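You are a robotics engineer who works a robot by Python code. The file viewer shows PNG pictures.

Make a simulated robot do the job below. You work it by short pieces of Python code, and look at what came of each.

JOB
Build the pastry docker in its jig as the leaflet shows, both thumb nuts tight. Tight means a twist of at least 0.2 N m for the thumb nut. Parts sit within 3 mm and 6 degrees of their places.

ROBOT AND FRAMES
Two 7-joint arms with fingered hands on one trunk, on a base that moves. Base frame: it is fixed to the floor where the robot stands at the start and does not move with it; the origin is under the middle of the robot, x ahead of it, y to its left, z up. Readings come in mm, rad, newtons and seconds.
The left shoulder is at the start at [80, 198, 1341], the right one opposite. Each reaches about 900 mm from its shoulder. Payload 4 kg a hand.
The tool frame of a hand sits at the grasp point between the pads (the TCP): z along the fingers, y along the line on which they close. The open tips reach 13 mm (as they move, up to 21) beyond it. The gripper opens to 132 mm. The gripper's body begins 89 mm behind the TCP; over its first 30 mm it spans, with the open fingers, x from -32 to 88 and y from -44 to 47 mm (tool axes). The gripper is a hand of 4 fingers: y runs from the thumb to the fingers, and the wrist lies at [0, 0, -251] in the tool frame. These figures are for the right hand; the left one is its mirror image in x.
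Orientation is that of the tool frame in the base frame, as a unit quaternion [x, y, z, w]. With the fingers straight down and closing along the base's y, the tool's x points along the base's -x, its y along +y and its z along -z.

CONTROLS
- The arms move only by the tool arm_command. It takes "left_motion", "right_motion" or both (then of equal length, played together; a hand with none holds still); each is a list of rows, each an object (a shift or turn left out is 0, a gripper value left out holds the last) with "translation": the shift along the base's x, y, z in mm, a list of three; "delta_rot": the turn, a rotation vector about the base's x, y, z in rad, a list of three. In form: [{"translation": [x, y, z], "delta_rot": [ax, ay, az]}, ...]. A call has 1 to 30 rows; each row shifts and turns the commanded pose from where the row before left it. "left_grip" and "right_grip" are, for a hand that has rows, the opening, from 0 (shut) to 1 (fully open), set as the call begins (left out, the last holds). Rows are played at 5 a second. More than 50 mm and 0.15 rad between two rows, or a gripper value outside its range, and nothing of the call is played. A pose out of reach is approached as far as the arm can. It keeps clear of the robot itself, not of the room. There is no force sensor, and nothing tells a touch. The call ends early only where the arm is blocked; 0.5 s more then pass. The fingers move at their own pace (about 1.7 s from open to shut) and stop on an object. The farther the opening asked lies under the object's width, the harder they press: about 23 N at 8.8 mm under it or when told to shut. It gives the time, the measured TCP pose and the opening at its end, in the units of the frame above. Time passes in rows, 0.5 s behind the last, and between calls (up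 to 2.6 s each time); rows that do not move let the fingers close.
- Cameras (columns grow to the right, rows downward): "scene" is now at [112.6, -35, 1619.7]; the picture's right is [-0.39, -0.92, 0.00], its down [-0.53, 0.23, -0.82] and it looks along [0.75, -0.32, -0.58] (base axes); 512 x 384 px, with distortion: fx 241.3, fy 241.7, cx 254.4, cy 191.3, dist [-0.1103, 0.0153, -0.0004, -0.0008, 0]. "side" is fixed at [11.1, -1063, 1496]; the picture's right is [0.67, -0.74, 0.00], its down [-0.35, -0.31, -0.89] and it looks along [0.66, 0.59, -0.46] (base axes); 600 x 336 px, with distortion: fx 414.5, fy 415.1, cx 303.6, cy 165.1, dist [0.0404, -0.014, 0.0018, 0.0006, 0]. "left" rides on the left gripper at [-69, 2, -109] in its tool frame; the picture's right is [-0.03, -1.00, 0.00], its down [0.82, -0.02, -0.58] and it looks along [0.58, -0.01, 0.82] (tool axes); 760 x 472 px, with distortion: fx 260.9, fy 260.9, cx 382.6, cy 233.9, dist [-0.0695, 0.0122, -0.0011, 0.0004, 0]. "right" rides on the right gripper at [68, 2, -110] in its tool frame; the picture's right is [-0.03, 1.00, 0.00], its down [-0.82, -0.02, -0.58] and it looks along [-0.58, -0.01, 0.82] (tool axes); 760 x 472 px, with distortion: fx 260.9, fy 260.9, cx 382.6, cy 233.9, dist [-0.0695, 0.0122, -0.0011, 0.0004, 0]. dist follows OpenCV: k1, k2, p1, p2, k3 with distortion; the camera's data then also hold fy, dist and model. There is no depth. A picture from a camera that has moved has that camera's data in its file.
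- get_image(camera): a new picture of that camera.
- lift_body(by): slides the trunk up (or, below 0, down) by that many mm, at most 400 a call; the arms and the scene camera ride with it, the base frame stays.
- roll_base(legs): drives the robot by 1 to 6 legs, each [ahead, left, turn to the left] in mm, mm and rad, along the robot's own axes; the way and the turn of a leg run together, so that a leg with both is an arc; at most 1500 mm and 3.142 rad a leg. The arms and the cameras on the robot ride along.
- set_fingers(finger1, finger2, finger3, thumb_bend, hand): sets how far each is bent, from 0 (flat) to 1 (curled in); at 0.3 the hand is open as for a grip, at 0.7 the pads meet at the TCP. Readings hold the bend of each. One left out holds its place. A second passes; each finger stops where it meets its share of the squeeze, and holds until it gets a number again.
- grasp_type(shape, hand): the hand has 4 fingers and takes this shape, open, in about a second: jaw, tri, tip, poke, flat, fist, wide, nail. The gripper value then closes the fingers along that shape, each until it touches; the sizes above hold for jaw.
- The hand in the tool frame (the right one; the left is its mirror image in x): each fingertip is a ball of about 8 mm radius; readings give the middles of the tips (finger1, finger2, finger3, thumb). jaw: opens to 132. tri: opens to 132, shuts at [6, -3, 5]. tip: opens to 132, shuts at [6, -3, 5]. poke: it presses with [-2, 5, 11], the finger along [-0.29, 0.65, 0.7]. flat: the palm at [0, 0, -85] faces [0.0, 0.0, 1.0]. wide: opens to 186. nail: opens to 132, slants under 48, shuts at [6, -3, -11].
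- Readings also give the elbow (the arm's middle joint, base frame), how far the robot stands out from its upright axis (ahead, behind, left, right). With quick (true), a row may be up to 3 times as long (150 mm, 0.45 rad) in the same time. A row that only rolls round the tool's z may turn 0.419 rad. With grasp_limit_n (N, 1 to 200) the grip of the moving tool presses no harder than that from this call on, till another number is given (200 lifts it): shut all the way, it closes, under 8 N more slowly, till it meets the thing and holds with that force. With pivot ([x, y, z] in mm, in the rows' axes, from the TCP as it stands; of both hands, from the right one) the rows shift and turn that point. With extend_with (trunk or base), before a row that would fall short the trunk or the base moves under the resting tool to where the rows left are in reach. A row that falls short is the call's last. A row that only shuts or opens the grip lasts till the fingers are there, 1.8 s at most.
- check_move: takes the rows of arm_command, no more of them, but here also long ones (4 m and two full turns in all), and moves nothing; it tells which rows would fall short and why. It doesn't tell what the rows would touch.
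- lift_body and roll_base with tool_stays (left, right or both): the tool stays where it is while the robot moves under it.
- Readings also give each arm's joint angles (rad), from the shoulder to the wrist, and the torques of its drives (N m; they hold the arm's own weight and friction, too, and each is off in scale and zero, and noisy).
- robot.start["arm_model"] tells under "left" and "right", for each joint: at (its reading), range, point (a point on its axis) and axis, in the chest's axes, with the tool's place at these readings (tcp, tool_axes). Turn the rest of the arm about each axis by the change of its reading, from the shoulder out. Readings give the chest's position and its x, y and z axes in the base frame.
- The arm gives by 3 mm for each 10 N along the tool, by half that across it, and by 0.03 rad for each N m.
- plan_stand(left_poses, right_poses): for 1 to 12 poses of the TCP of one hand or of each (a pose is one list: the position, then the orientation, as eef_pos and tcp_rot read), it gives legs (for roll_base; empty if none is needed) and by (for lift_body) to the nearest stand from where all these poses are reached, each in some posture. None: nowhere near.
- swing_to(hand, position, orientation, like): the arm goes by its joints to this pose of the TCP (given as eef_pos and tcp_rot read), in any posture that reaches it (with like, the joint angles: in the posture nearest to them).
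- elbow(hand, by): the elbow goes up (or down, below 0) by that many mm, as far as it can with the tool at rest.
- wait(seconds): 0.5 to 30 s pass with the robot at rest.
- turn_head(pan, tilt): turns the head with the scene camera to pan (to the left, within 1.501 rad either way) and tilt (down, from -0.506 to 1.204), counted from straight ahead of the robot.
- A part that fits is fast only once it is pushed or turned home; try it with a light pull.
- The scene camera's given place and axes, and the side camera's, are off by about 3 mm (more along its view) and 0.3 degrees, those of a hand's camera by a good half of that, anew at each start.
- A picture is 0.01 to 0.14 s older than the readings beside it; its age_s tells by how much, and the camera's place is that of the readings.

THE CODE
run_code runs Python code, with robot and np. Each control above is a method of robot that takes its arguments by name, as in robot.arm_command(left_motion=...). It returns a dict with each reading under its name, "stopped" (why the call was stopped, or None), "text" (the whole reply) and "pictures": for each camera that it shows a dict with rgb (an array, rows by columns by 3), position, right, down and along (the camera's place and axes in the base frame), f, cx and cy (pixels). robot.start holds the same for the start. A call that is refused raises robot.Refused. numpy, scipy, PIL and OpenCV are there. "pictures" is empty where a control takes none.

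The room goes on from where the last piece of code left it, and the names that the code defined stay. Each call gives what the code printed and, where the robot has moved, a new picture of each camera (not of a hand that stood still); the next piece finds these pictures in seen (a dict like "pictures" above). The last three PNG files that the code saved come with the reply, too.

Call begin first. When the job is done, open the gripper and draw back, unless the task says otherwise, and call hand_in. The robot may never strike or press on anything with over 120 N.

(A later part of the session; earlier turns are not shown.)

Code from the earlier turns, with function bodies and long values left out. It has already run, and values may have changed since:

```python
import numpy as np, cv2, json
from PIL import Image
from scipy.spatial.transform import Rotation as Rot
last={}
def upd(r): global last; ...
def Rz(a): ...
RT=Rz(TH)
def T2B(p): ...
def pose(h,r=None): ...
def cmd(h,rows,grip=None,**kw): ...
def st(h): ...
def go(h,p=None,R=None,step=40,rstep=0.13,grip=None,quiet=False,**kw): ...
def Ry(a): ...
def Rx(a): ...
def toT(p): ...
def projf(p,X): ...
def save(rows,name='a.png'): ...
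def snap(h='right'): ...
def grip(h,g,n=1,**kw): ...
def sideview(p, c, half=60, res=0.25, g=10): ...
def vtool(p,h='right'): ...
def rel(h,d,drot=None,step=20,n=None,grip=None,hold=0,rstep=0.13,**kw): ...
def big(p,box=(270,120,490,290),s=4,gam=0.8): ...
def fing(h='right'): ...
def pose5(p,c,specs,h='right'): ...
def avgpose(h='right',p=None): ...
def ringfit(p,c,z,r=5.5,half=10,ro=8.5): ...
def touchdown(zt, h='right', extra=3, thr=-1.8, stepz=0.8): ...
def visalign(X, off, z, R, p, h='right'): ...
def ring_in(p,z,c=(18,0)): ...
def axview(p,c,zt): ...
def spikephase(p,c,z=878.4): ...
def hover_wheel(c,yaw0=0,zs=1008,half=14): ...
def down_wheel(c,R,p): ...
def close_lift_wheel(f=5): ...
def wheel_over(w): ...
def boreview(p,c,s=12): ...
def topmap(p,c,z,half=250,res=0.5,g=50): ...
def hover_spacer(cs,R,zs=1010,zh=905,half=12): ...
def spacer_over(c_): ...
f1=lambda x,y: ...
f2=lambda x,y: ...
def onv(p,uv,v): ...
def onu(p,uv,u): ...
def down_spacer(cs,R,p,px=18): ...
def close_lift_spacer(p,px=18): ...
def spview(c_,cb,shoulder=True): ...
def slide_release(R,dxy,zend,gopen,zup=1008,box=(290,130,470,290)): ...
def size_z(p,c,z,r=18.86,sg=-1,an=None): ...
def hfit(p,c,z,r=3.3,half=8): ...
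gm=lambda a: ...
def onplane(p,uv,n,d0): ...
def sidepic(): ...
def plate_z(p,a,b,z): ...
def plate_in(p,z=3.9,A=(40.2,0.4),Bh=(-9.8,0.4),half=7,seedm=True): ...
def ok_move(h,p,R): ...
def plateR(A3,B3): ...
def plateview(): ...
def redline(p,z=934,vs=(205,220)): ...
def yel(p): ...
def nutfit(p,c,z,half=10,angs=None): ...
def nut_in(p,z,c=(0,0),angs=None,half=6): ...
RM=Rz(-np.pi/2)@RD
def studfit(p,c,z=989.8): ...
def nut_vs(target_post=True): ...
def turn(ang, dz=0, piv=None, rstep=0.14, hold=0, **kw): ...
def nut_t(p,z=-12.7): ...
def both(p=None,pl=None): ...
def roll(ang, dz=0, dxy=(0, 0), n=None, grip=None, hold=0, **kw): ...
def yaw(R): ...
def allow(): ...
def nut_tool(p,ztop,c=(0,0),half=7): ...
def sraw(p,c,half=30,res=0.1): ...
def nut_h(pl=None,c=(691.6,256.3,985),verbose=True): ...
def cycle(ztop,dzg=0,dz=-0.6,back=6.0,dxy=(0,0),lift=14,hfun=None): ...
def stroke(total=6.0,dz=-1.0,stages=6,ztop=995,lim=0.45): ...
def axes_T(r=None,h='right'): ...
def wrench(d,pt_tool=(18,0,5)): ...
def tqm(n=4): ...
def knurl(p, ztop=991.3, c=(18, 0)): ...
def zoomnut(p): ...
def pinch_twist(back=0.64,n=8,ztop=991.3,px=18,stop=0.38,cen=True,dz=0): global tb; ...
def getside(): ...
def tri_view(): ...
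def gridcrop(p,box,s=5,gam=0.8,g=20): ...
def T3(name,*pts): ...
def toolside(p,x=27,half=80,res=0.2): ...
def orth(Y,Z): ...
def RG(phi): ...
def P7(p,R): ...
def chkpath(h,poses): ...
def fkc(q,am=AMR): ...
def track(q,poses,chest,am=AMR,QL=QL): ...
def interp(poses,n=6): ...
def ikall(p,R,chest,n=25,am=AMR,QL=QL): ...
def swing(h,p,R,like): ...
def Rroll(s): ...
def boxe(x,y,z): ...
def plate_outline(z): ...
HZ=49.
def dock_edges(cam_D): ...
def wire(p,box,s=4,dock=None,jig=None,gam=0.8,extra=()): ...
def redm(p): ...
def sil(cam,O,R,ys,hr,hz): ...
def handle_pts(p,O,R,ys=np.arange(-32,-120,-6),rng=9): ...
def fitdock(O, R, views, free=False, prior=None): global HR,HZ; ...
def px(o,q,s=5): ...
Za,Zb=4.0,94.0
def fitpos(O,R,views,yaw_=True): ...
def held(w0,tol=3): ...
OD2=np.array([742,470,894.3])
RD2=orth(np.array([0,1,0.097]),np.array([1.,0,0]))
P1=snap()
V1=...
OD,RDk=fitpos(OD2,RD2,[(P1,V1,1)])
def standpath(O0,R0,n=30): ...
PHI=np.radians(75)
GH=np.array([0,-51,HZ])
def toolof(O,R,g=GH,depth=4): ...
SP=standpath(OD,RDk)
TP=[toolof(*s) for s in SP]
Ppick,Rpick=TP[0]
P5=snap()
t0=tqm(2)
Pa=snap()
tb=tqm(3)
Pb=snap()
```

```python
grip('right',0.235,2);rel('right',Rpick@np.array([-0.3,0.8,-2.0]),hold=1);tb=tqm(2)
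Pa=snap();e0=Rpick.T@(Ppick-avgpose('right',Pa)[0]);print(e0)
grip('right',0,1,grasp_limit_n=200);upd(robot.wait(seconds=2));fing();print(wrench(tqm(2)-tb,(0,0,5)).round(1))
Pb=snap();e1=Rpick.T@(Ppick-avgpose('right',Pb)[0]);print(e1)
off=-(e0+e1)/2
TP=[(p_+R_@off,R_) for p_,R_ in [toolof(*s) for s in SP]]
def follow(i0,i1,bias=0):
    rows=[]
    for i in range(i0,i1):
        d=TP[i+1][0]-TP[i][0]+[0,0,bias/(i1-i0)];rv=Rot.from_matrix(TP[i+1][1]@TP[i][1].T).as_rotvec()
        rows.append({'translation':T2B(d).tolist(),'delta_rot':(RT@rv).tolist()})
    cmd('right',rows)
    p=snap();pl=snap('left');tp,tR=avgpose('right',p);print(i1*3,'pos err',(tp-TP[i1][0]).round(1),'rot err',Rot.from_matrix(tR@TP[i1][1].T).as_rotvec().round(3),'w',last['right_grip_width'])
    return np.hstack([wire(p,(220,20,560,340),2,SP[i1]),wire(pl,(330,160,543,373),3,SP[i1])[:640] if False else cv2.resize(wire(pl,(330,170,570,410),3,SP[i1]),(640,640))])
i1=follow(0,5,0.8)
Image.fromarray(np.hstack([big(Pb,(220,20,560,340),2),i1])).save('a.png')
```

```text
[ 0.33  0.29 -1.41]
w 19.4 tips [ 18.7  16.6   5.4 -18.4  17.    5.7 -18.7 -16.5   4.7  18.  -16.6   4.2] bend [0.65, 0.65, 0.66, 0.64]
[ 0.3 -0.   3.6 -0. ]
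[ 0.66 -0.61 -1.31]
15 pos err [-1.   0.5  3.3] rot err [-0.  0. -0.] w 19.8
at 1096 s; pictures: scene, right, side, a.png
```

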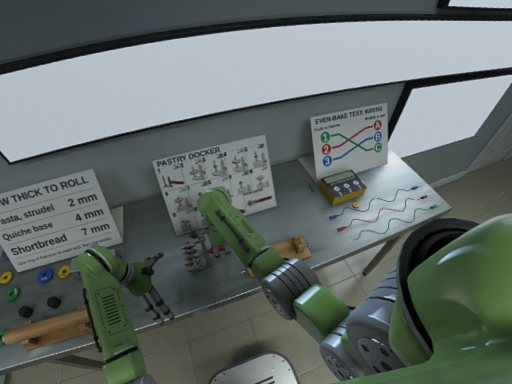

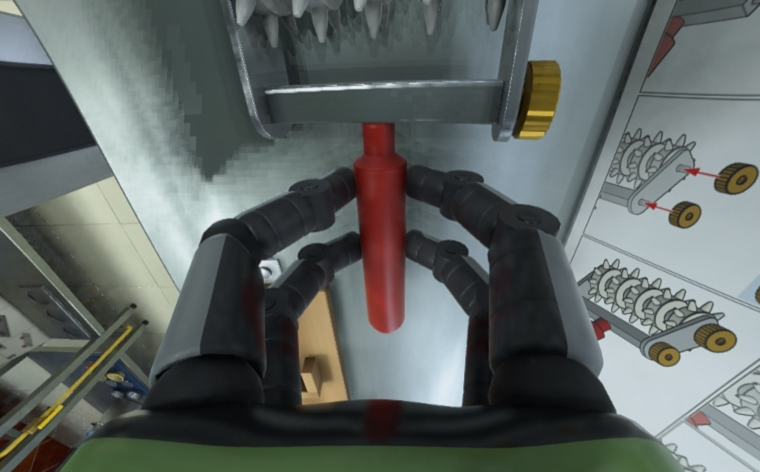

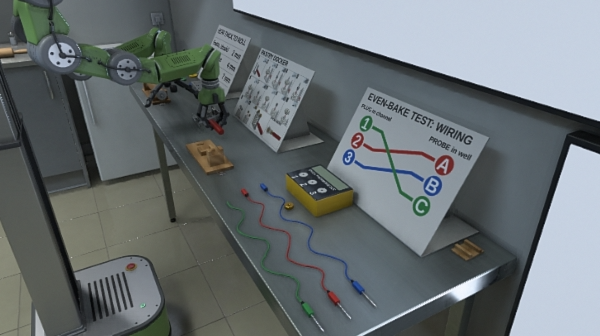

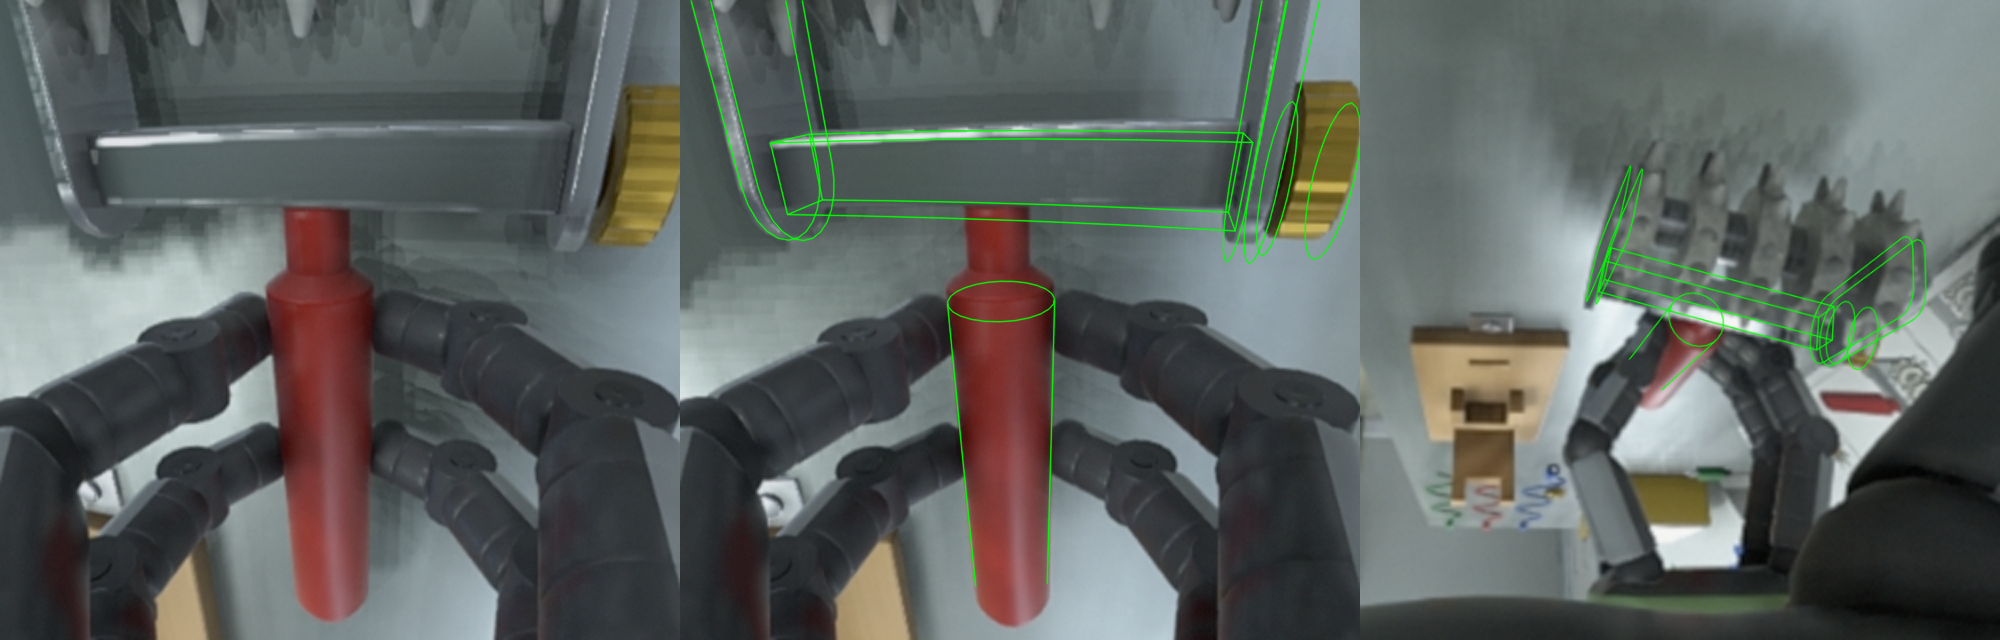

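```python
a=follow(5,10,-1.5)
b=follow(10,15,-0.3) if held(19.5,2) else a
save([[a],[b]],'a.png')
```

```text
30 pos err [-0.9  0.   1.5] rot err [ 0.01 -0.   -0.  ] w 19.8
45 pos err [-0.2  1.1  1.7] rot err [ 0.01 -0.01  0.  ] w 19.9
at 1099 s; pictures: scene, right, side, a.png
```

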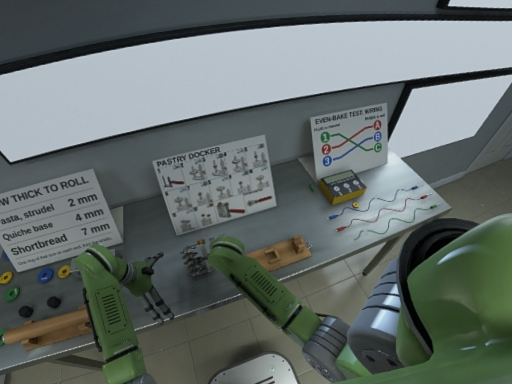

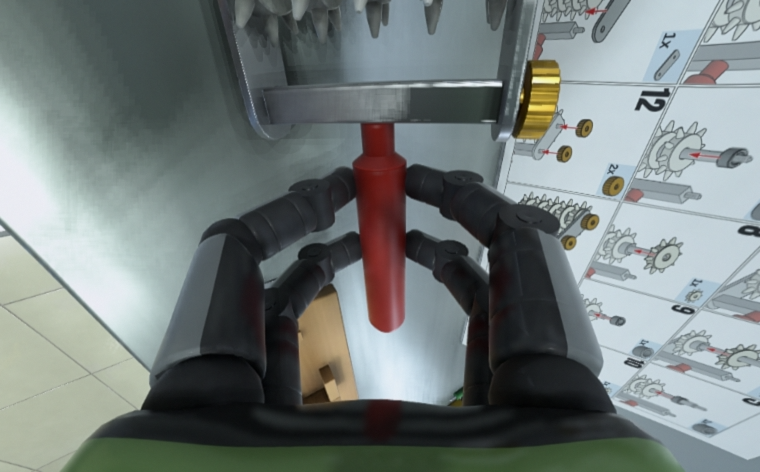

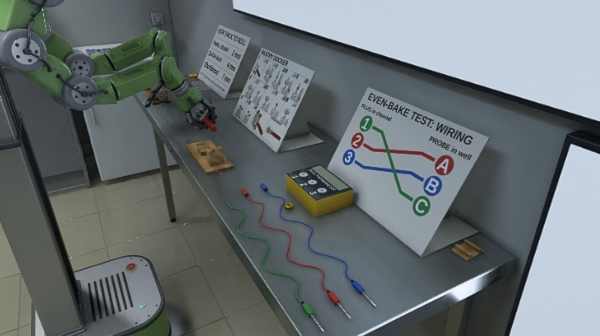

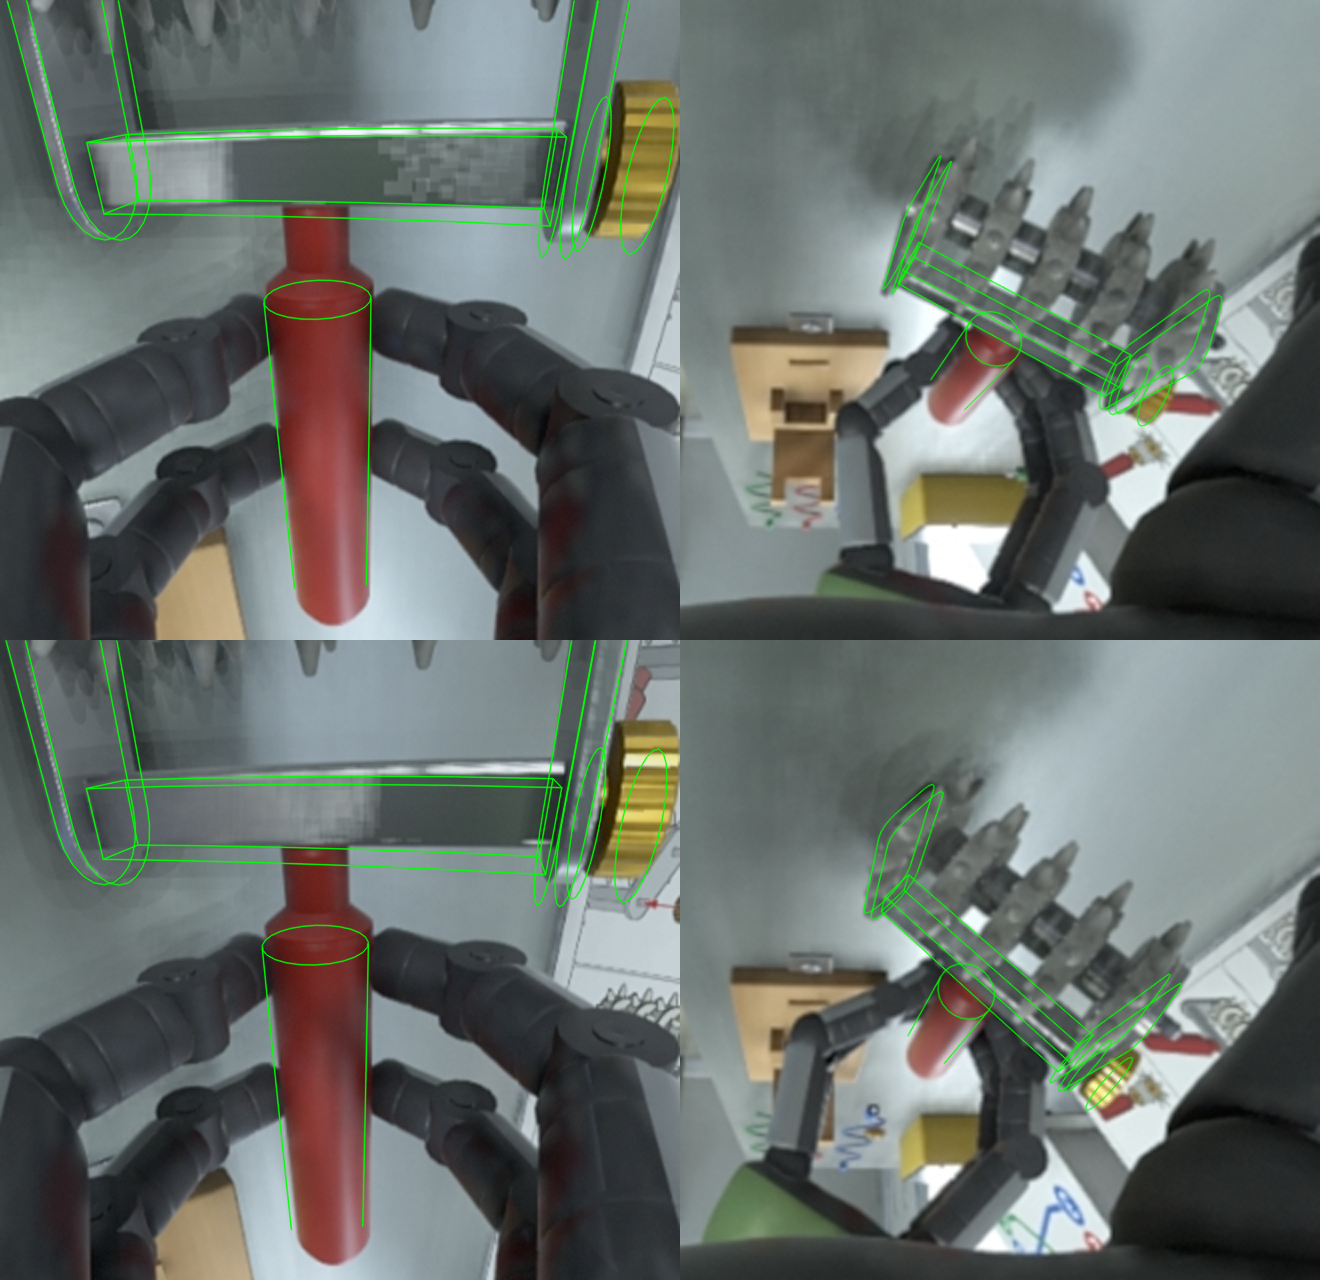

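```python
a=follow(15,20,-0.7)
b=follow(20,25,-0.3) if held(19.5,2) else a
save([[a],[b]],'a.png');st('right')
```

```text
60 pos err [-1.1  1.2  0.3] rot err [ 0.01 -0.   -0.  ] w 19.8
75 pos err [-0.7  0.6 -0.1] rot err [ 0.01 -0.01  0.  ] w 19.9
right T [729.12 423.46 923.2 ] z [ 0.87 -0.   -0.5 ] y [ 0.5  -0.01  0.87] w 19.9 q [-0.714, -0.677, 0.698, 1.426, -0.705, -0.901, 1.428] chest 1419.1
at 1102 s; pictures: scene, right, side, a.png
```

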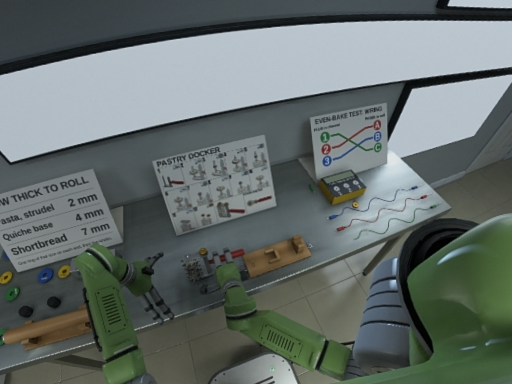

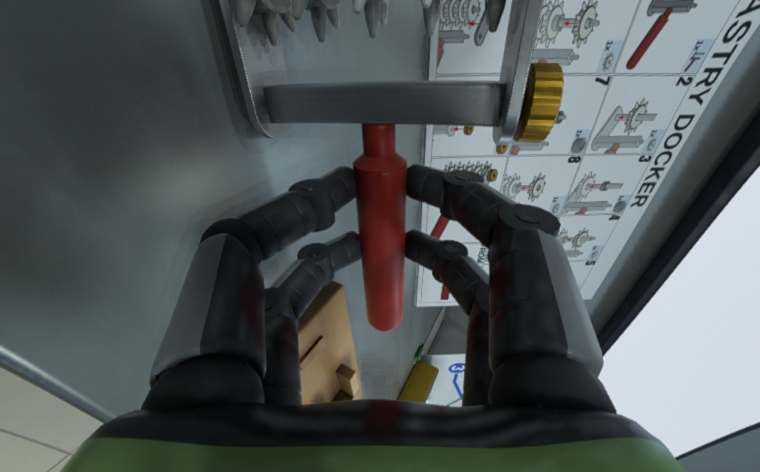

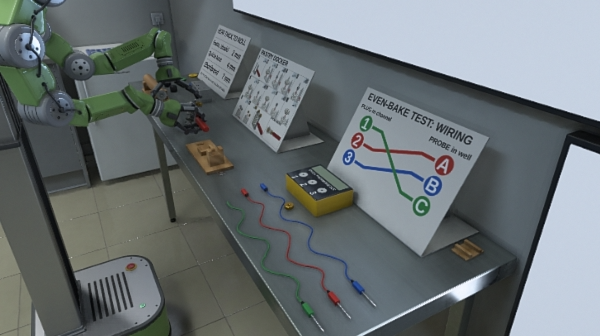

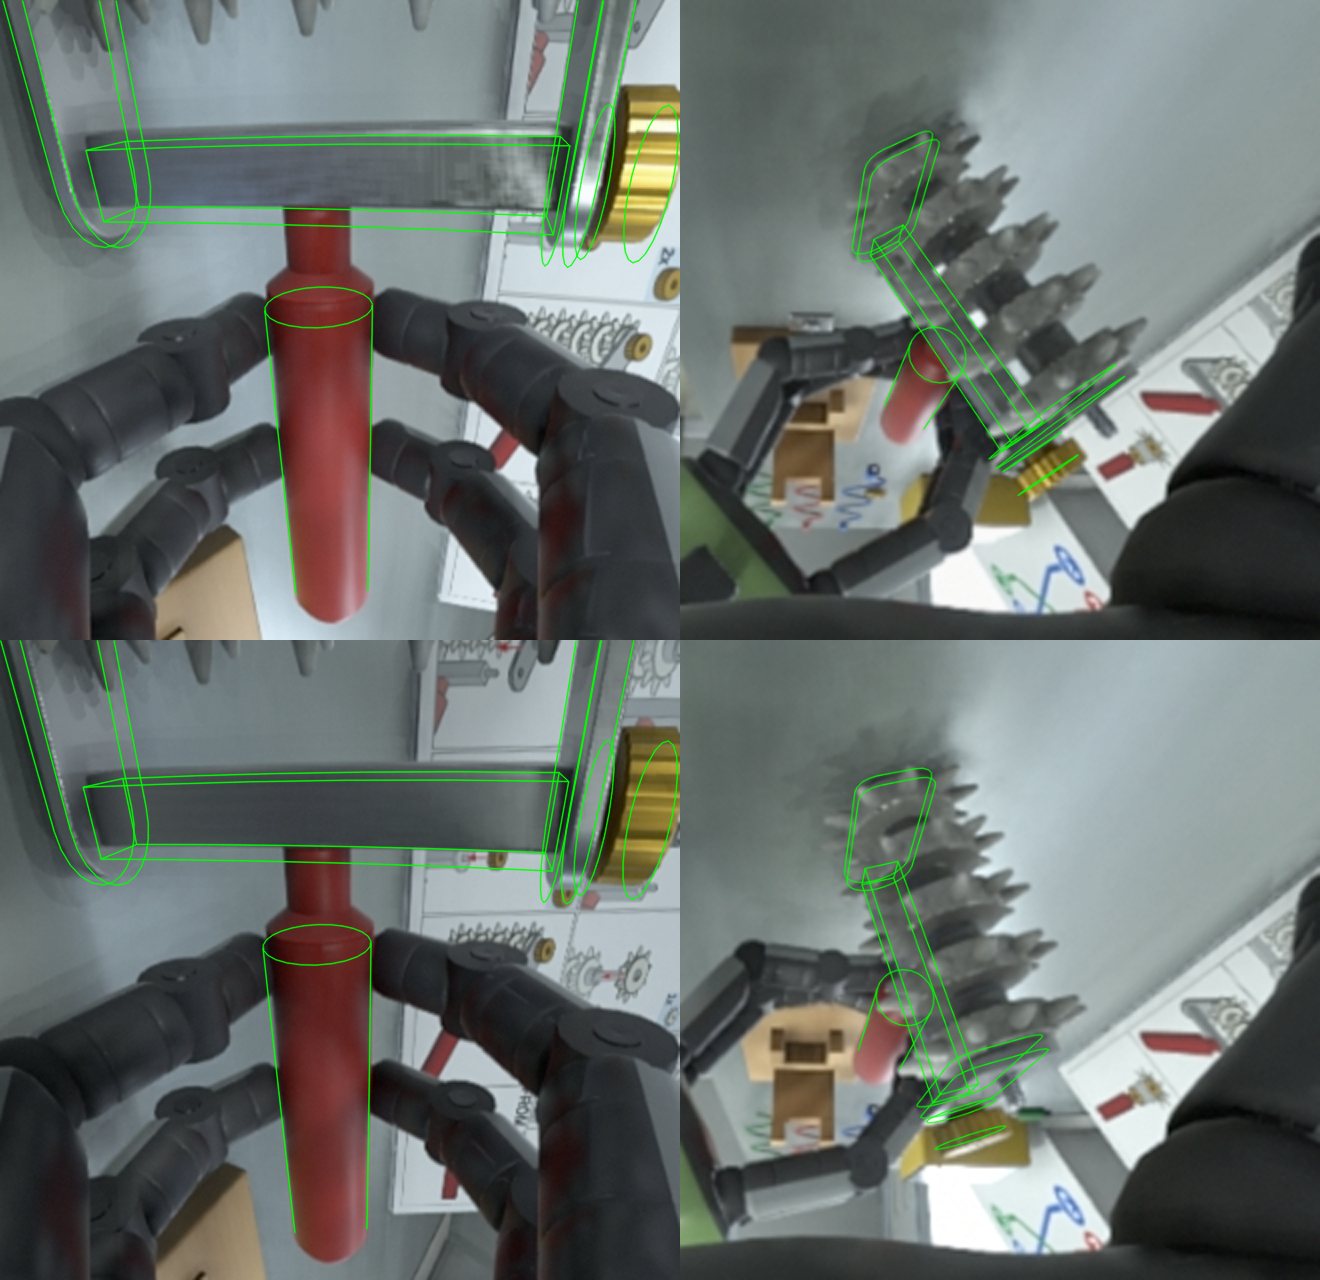

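```python
a=follow(25,30,0.0)
pl=snap('left');b=sideview(pl,(719.5,525,920),65,0.15,10)
Image.fromarray(a).save('a.png');Image.fromarray(b).save('b.png');st('right');fing()
```

```text
90 pos err [-0.8  0.5  0.7] rot err [ 0.01 -0.    0.  ] w 20.2
right T [715.17 424.   920.8 ] z [ 0.97 -0.   -0.26] y [ 0.26 -0.01  0.97] w 20.2 q [-0.836, -0.576, 0.452, 1.401, -1.248, -0.93, 1.984] chest 1419.1
w 20.2 tips [ 17.7  17.2   3.7 -18.4  17.    5.7 -18.5 -16.2   4.5  18.  -16.6   4.2] bend [0.65, 0.65, 0.65, 0.64]
at 1104 s; pictures: scene, right, side, a.png, b.png
```

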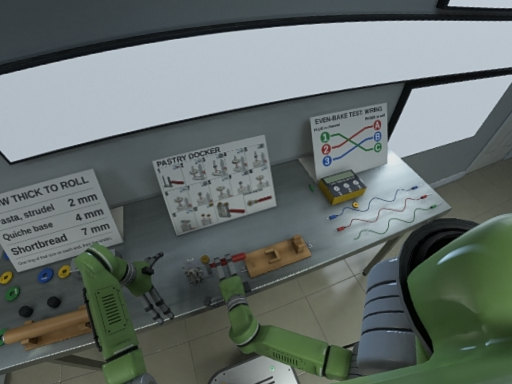

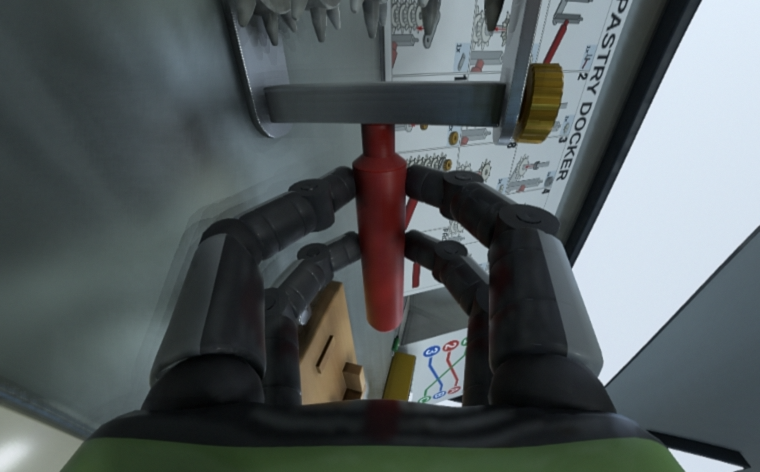

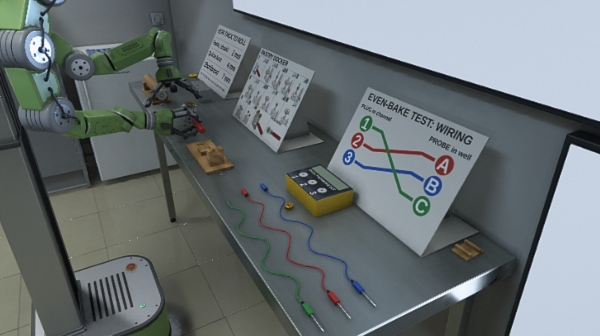

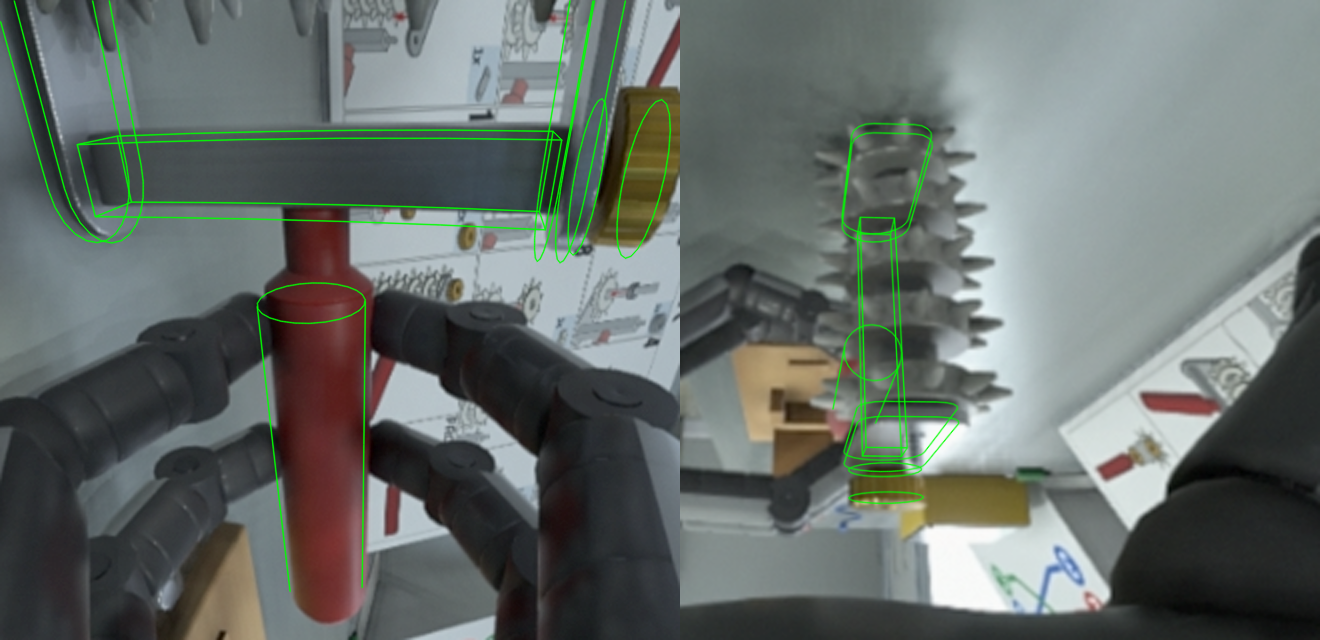

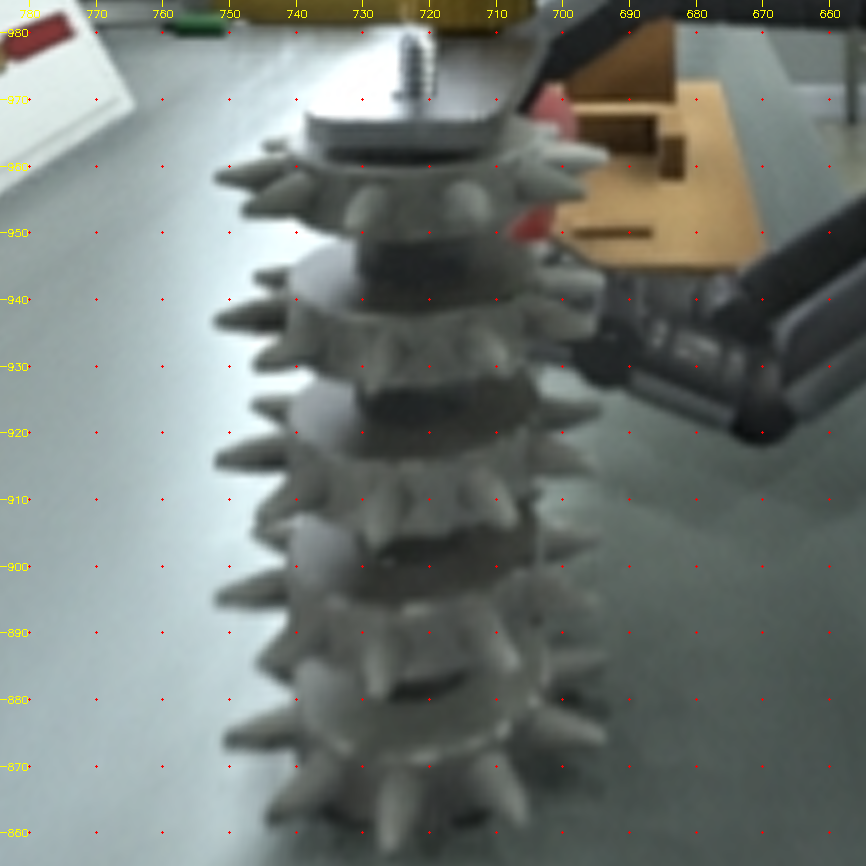

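```python
t0=tqm(3)
for k in range(4):
    rel('right',[0,0,-0.7]);w=wrench(tqm(2)-t0,(50,0,5));print(k,w.round(1))
    if w[2]<-2.5: break
grip('right',0.24,3);upd(robot.wait(seconds=1));fing()
p=snap();pl=snap('left')
save([[cv2.resize(big(p,(220,20,580,340),2),(900,800)),cv2.resize(sideview(pl,(719.5,525,920),65,0.15,10),(800,800))]],'a.png')
```

```text
0 [-0.5  0.1  0.4  0. ]
1 [-2.5  3.9 -3.   0.8]
w 31.2 tips [ 17.9  24.4   5.6 -17.6  22.4   5.3 -17.5 -23.2   6.1  18.3 -24.4   6.1] bend [0.6, 0.61, 0.61, 0.61]
at 1109 s; pictures: scene, right, side, a.png
```

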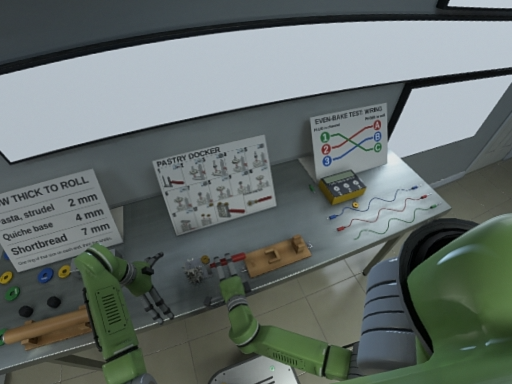

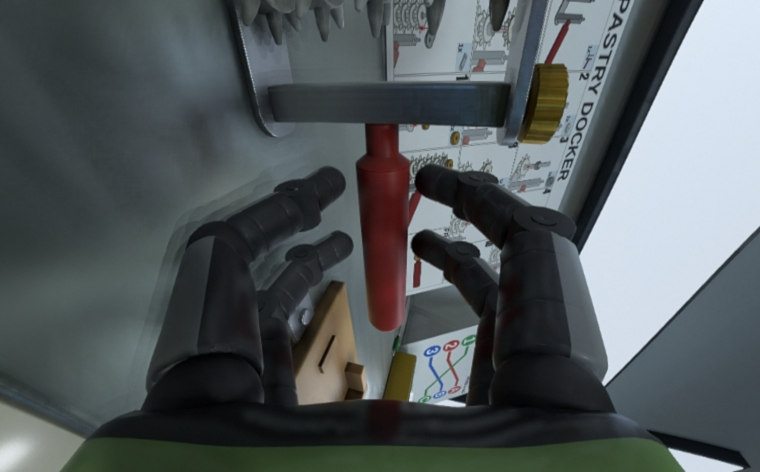

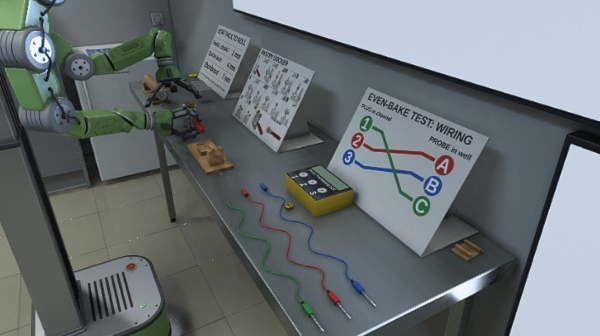

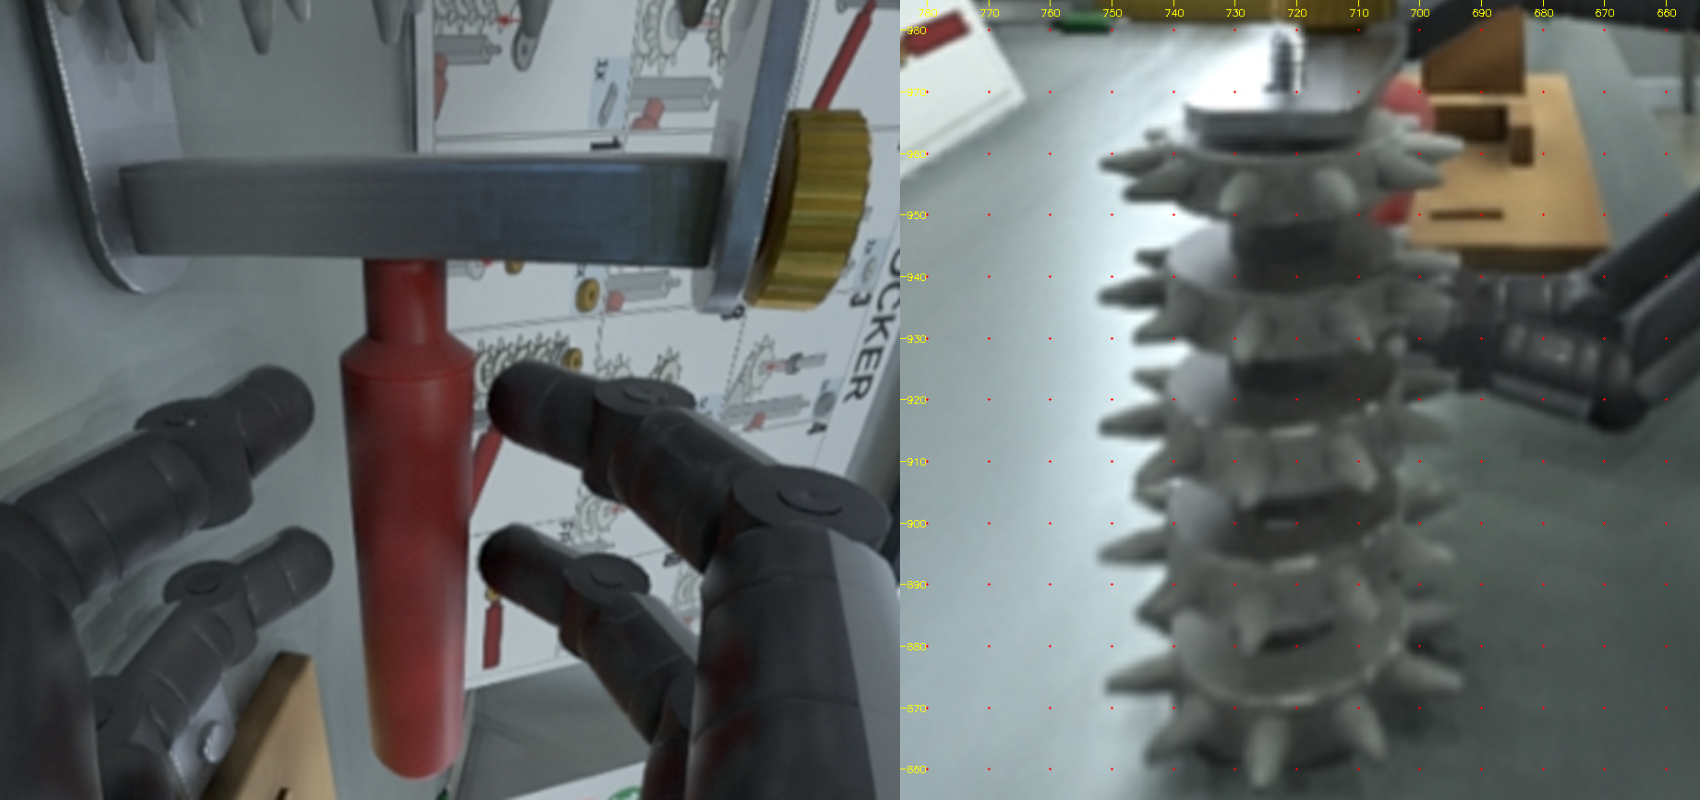

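```python
tp,tR=pose('right')
rel('right',tR[:,1]*1.2,hold=1)
rel('right',-tR[:,2]*45,step=5)
rel('right',[0,0,110],step=20)
r=chkpath('right',[(np.array([700,440,1050.]),Ry(-0.7)@RM),(np.array([720,457,1040.]),RM)])
if 'every row' in r['text']:
    go('right',[700,440,1050],Ry(-0.7)@RM);go('right',[720,457,1030],RM,grip=0.5);rel('right',[0,0,0],hold=1)
    P1=snap();OD,RDk=SP[-1][0].copy(),SP[-1][1].copy();OD[2]=870.6
    Image.fromarray(wire(P1,(280,30,480,290),4,(OD,RDk))).save('a.png')
```

```text
6 every row is in reach
right fingertips at the last pose, as now bent (base frame): [[854.0, 222.0, 1035.0], [842.0, 188.0, 1035.0], [798.0, 202.0, 1033.0], [808.0, 237.0, 1034.0]]
right T [ 699.16  439.12 1049.8 ] z [ 0.65  0.   -0.76] y [0.76 0.   0.65] w 30.9 q [-0.688, -0.78, 1.091, 1.653, 0.084, -1.676, 1.133] chest 1426.7
right T [ 720.8   456.08 1028.7 ] z [-0. -0. -1.] y [ 1.   -0.01 -0.  ] w 65.3 q [-0.45, -0.244, 1.374, 0.745, 0.909, -2.398, 1.353] chest 1426.7
at 1118 s; pictures: scene, right, side, a.png
```

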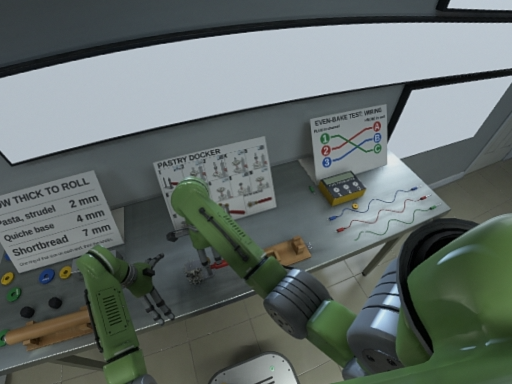

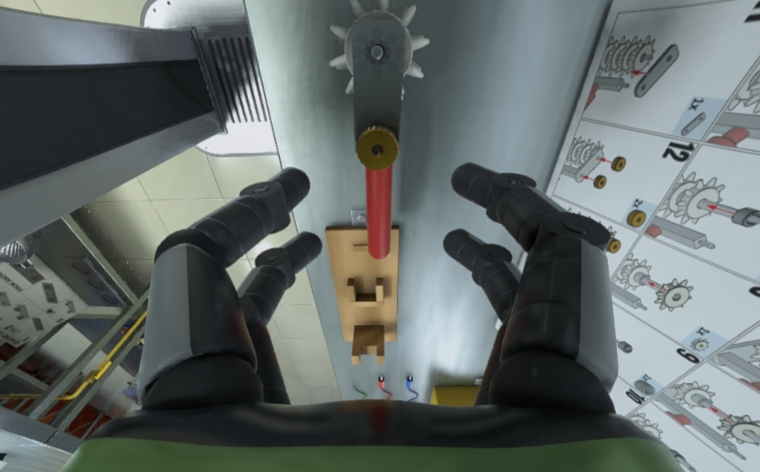

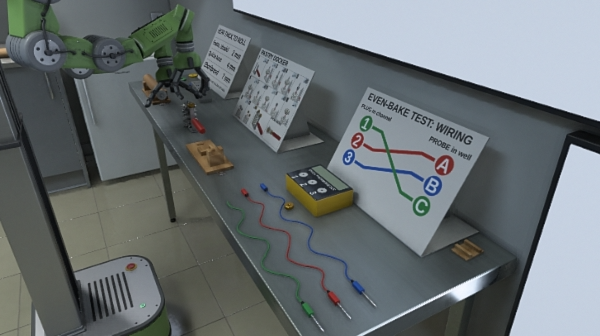

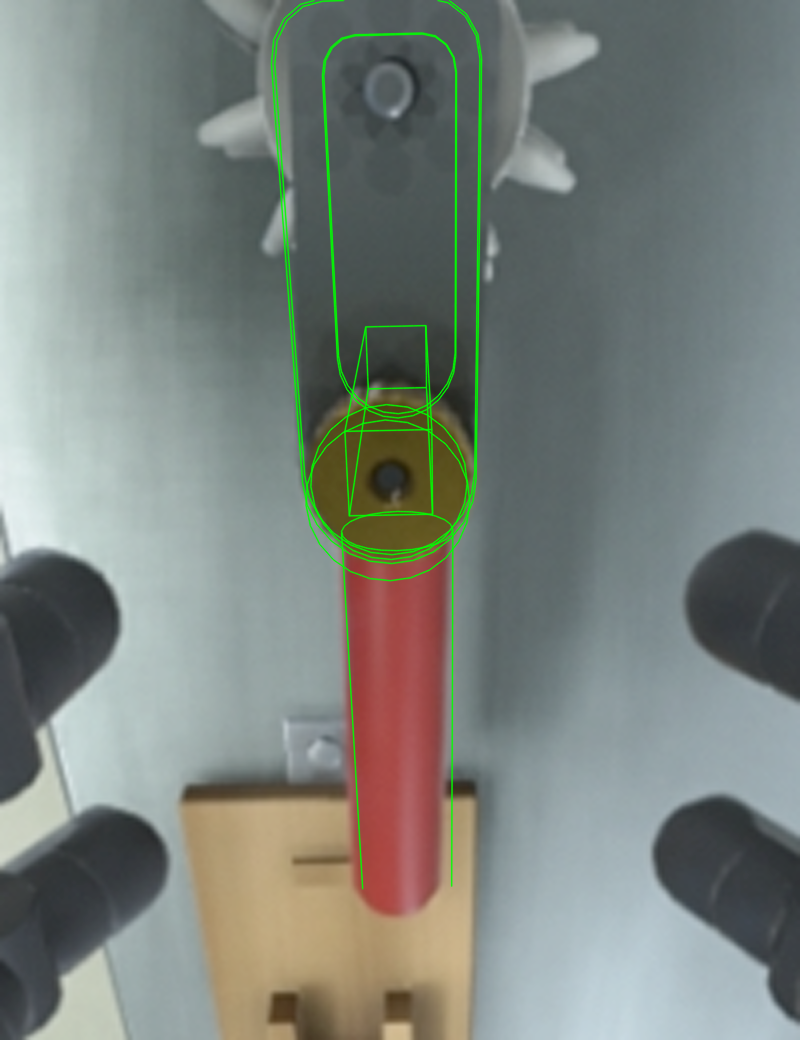

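```python
def topfit(p,O,R):
    a=O+R@np.array([0,50,107.2]);n=O+R@np.array([0,0,109.])
    s,sc_=studfit(p,a[:2],a[2]);c=nutfit(p,n[:2],n[2])
    V=[((0,50,107.2),projf(p,np.r_[s,a[2]])[0]),((0,0,109),projf(p,np.r_[c,n[2]])[0])]
    print('stud',s,sc_,'nut',c);return V
V=topfit(P1,OD,RDk)
O1,R1=fitpos(OD,RDk,[(P1,V,1)]);print(O1,np.arctan2(-R1[0,1],R1[1,1]))
OD=np.r_[O1[:2],870.6];RDk=R1
GP=np.array([0,-18,54.5]);Rg=RDk@RM;Pg=OD+RDk@GP
grip('right',0.31,1)
tp,tR=vtool(P1);rel('right',Pg+[0,0,76]-tp,Rot.from_matrix(Rg@tR.T).as_rotvec(),step=10,hold=1)
P2=snap();V=topfit(P2,OD,RDk);print(Rg.T@(Pg-vtool(P2)[0]),Rg.T@(Pg-avgpose('right',P2)[0]))
Image.fromarray(wire(P2,(280,0,480,290),4,(OD,RDk))).save('a.png')
```

```text
nut hole [720.1  478.16] 3.42 0.05 rim [720.03 477.93] 12.43 0.07 score 0.87
stud [721.73 528.3 ] 0.7 nut [720.1  478.16]
d [ 0.7  3.9  3.4 -0.9] rms 0.82
[720.13 478.63 873.96] -0.019104066559774657
nut hole [720.41 476.6 ] 3.33 0.09 rim [720.2  476.44] 12.27 0.06 score 0.89
stud [721.94 526.17] 0.66 nut [720.41 476.6 ]
[ 2.81  0.36 73.62] [ 3.    0.79 74.29]
at 1120 s; pictures: scene, right, side, a.png
```

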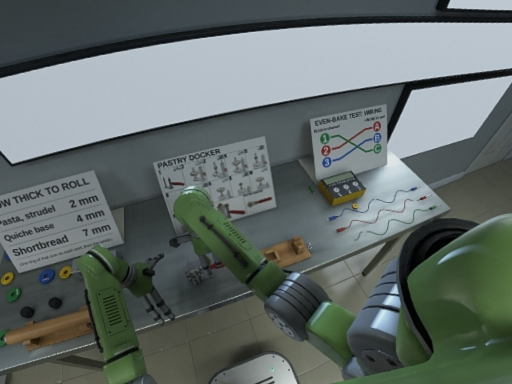

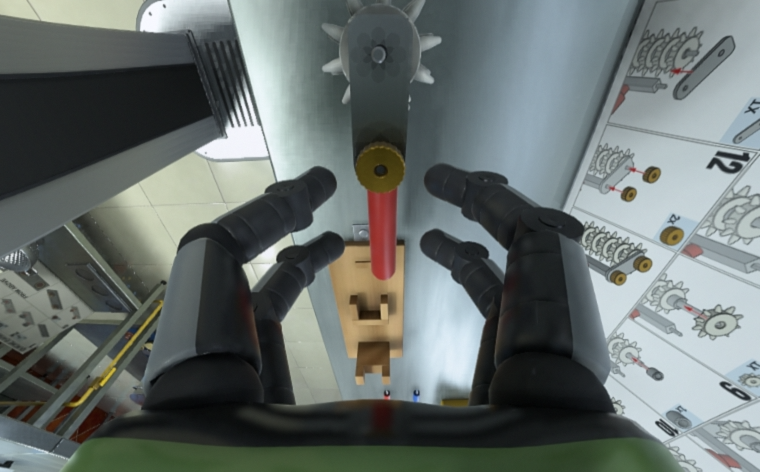

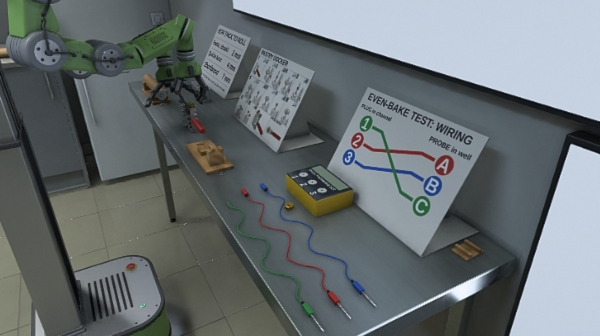

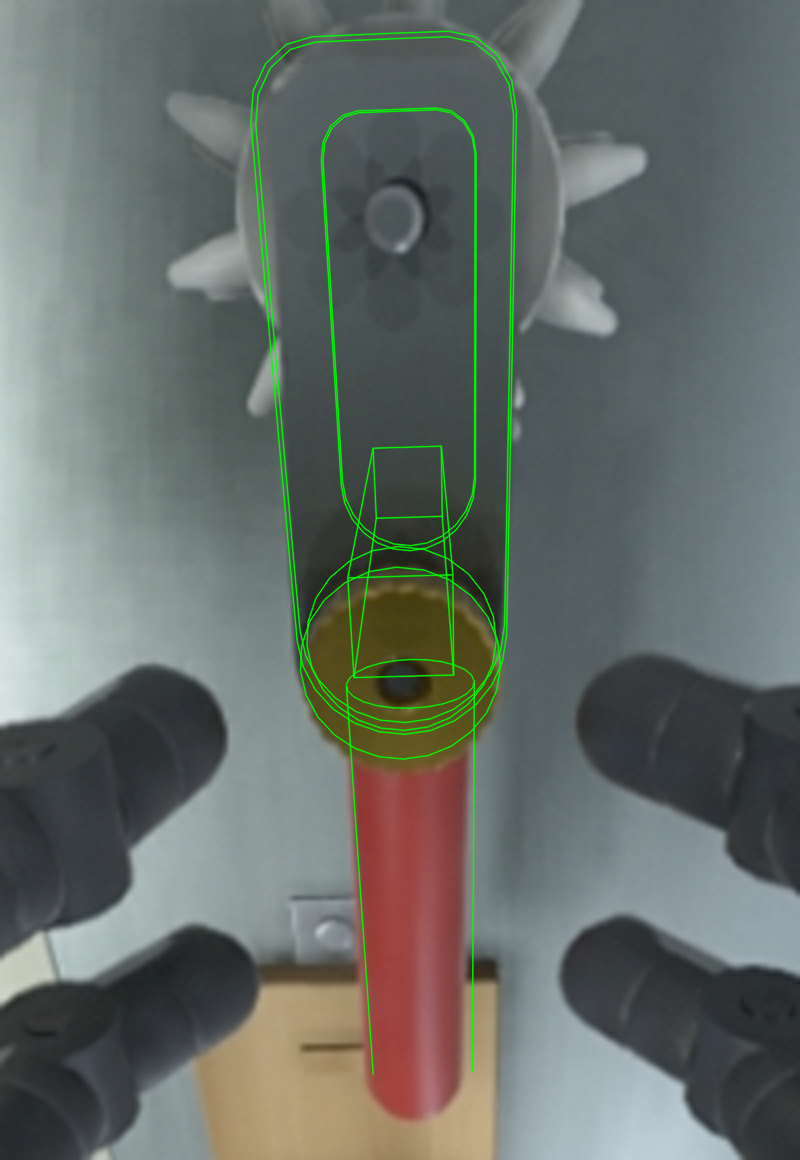

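```python
OD=np.array([720.4,476.5,870.6]);RDk=Rz(-0.030);Rg=RDk@RM;Pg=OD+RDk@GP
tp,tR=vtool(P2);rel('right',Pg+[0,0,66]-tp,Rot.from_matrix(Rg@tR.T).as_rotvec(),step=8,hold=1)
rel('right',[0,0,-40],step=6,hold=1)
P3=snap();V=topfit(P3,OD,RDk);tp,tR=vtool(P3);print(Rg.T@(Pg-tp),Rg.T@(Pg-avgpose('right',P3)[0]))
Image.fromarray(wire(P3,(230,0,530,350),3,(OD,RDk))).save('a.png')
```

```text
nut hole [720.76 476.84] 3.36 0.05 rim [720.66 476.71] 12.27 0.05 score 0.69
stud [722.55 526.63] 0.71 nut [720.76 476.84]
[-0.84 -0.66 28.52] [-1.06 -0.43 29.23]
at 1122 s; pictures: scene, right, side, a.png
```

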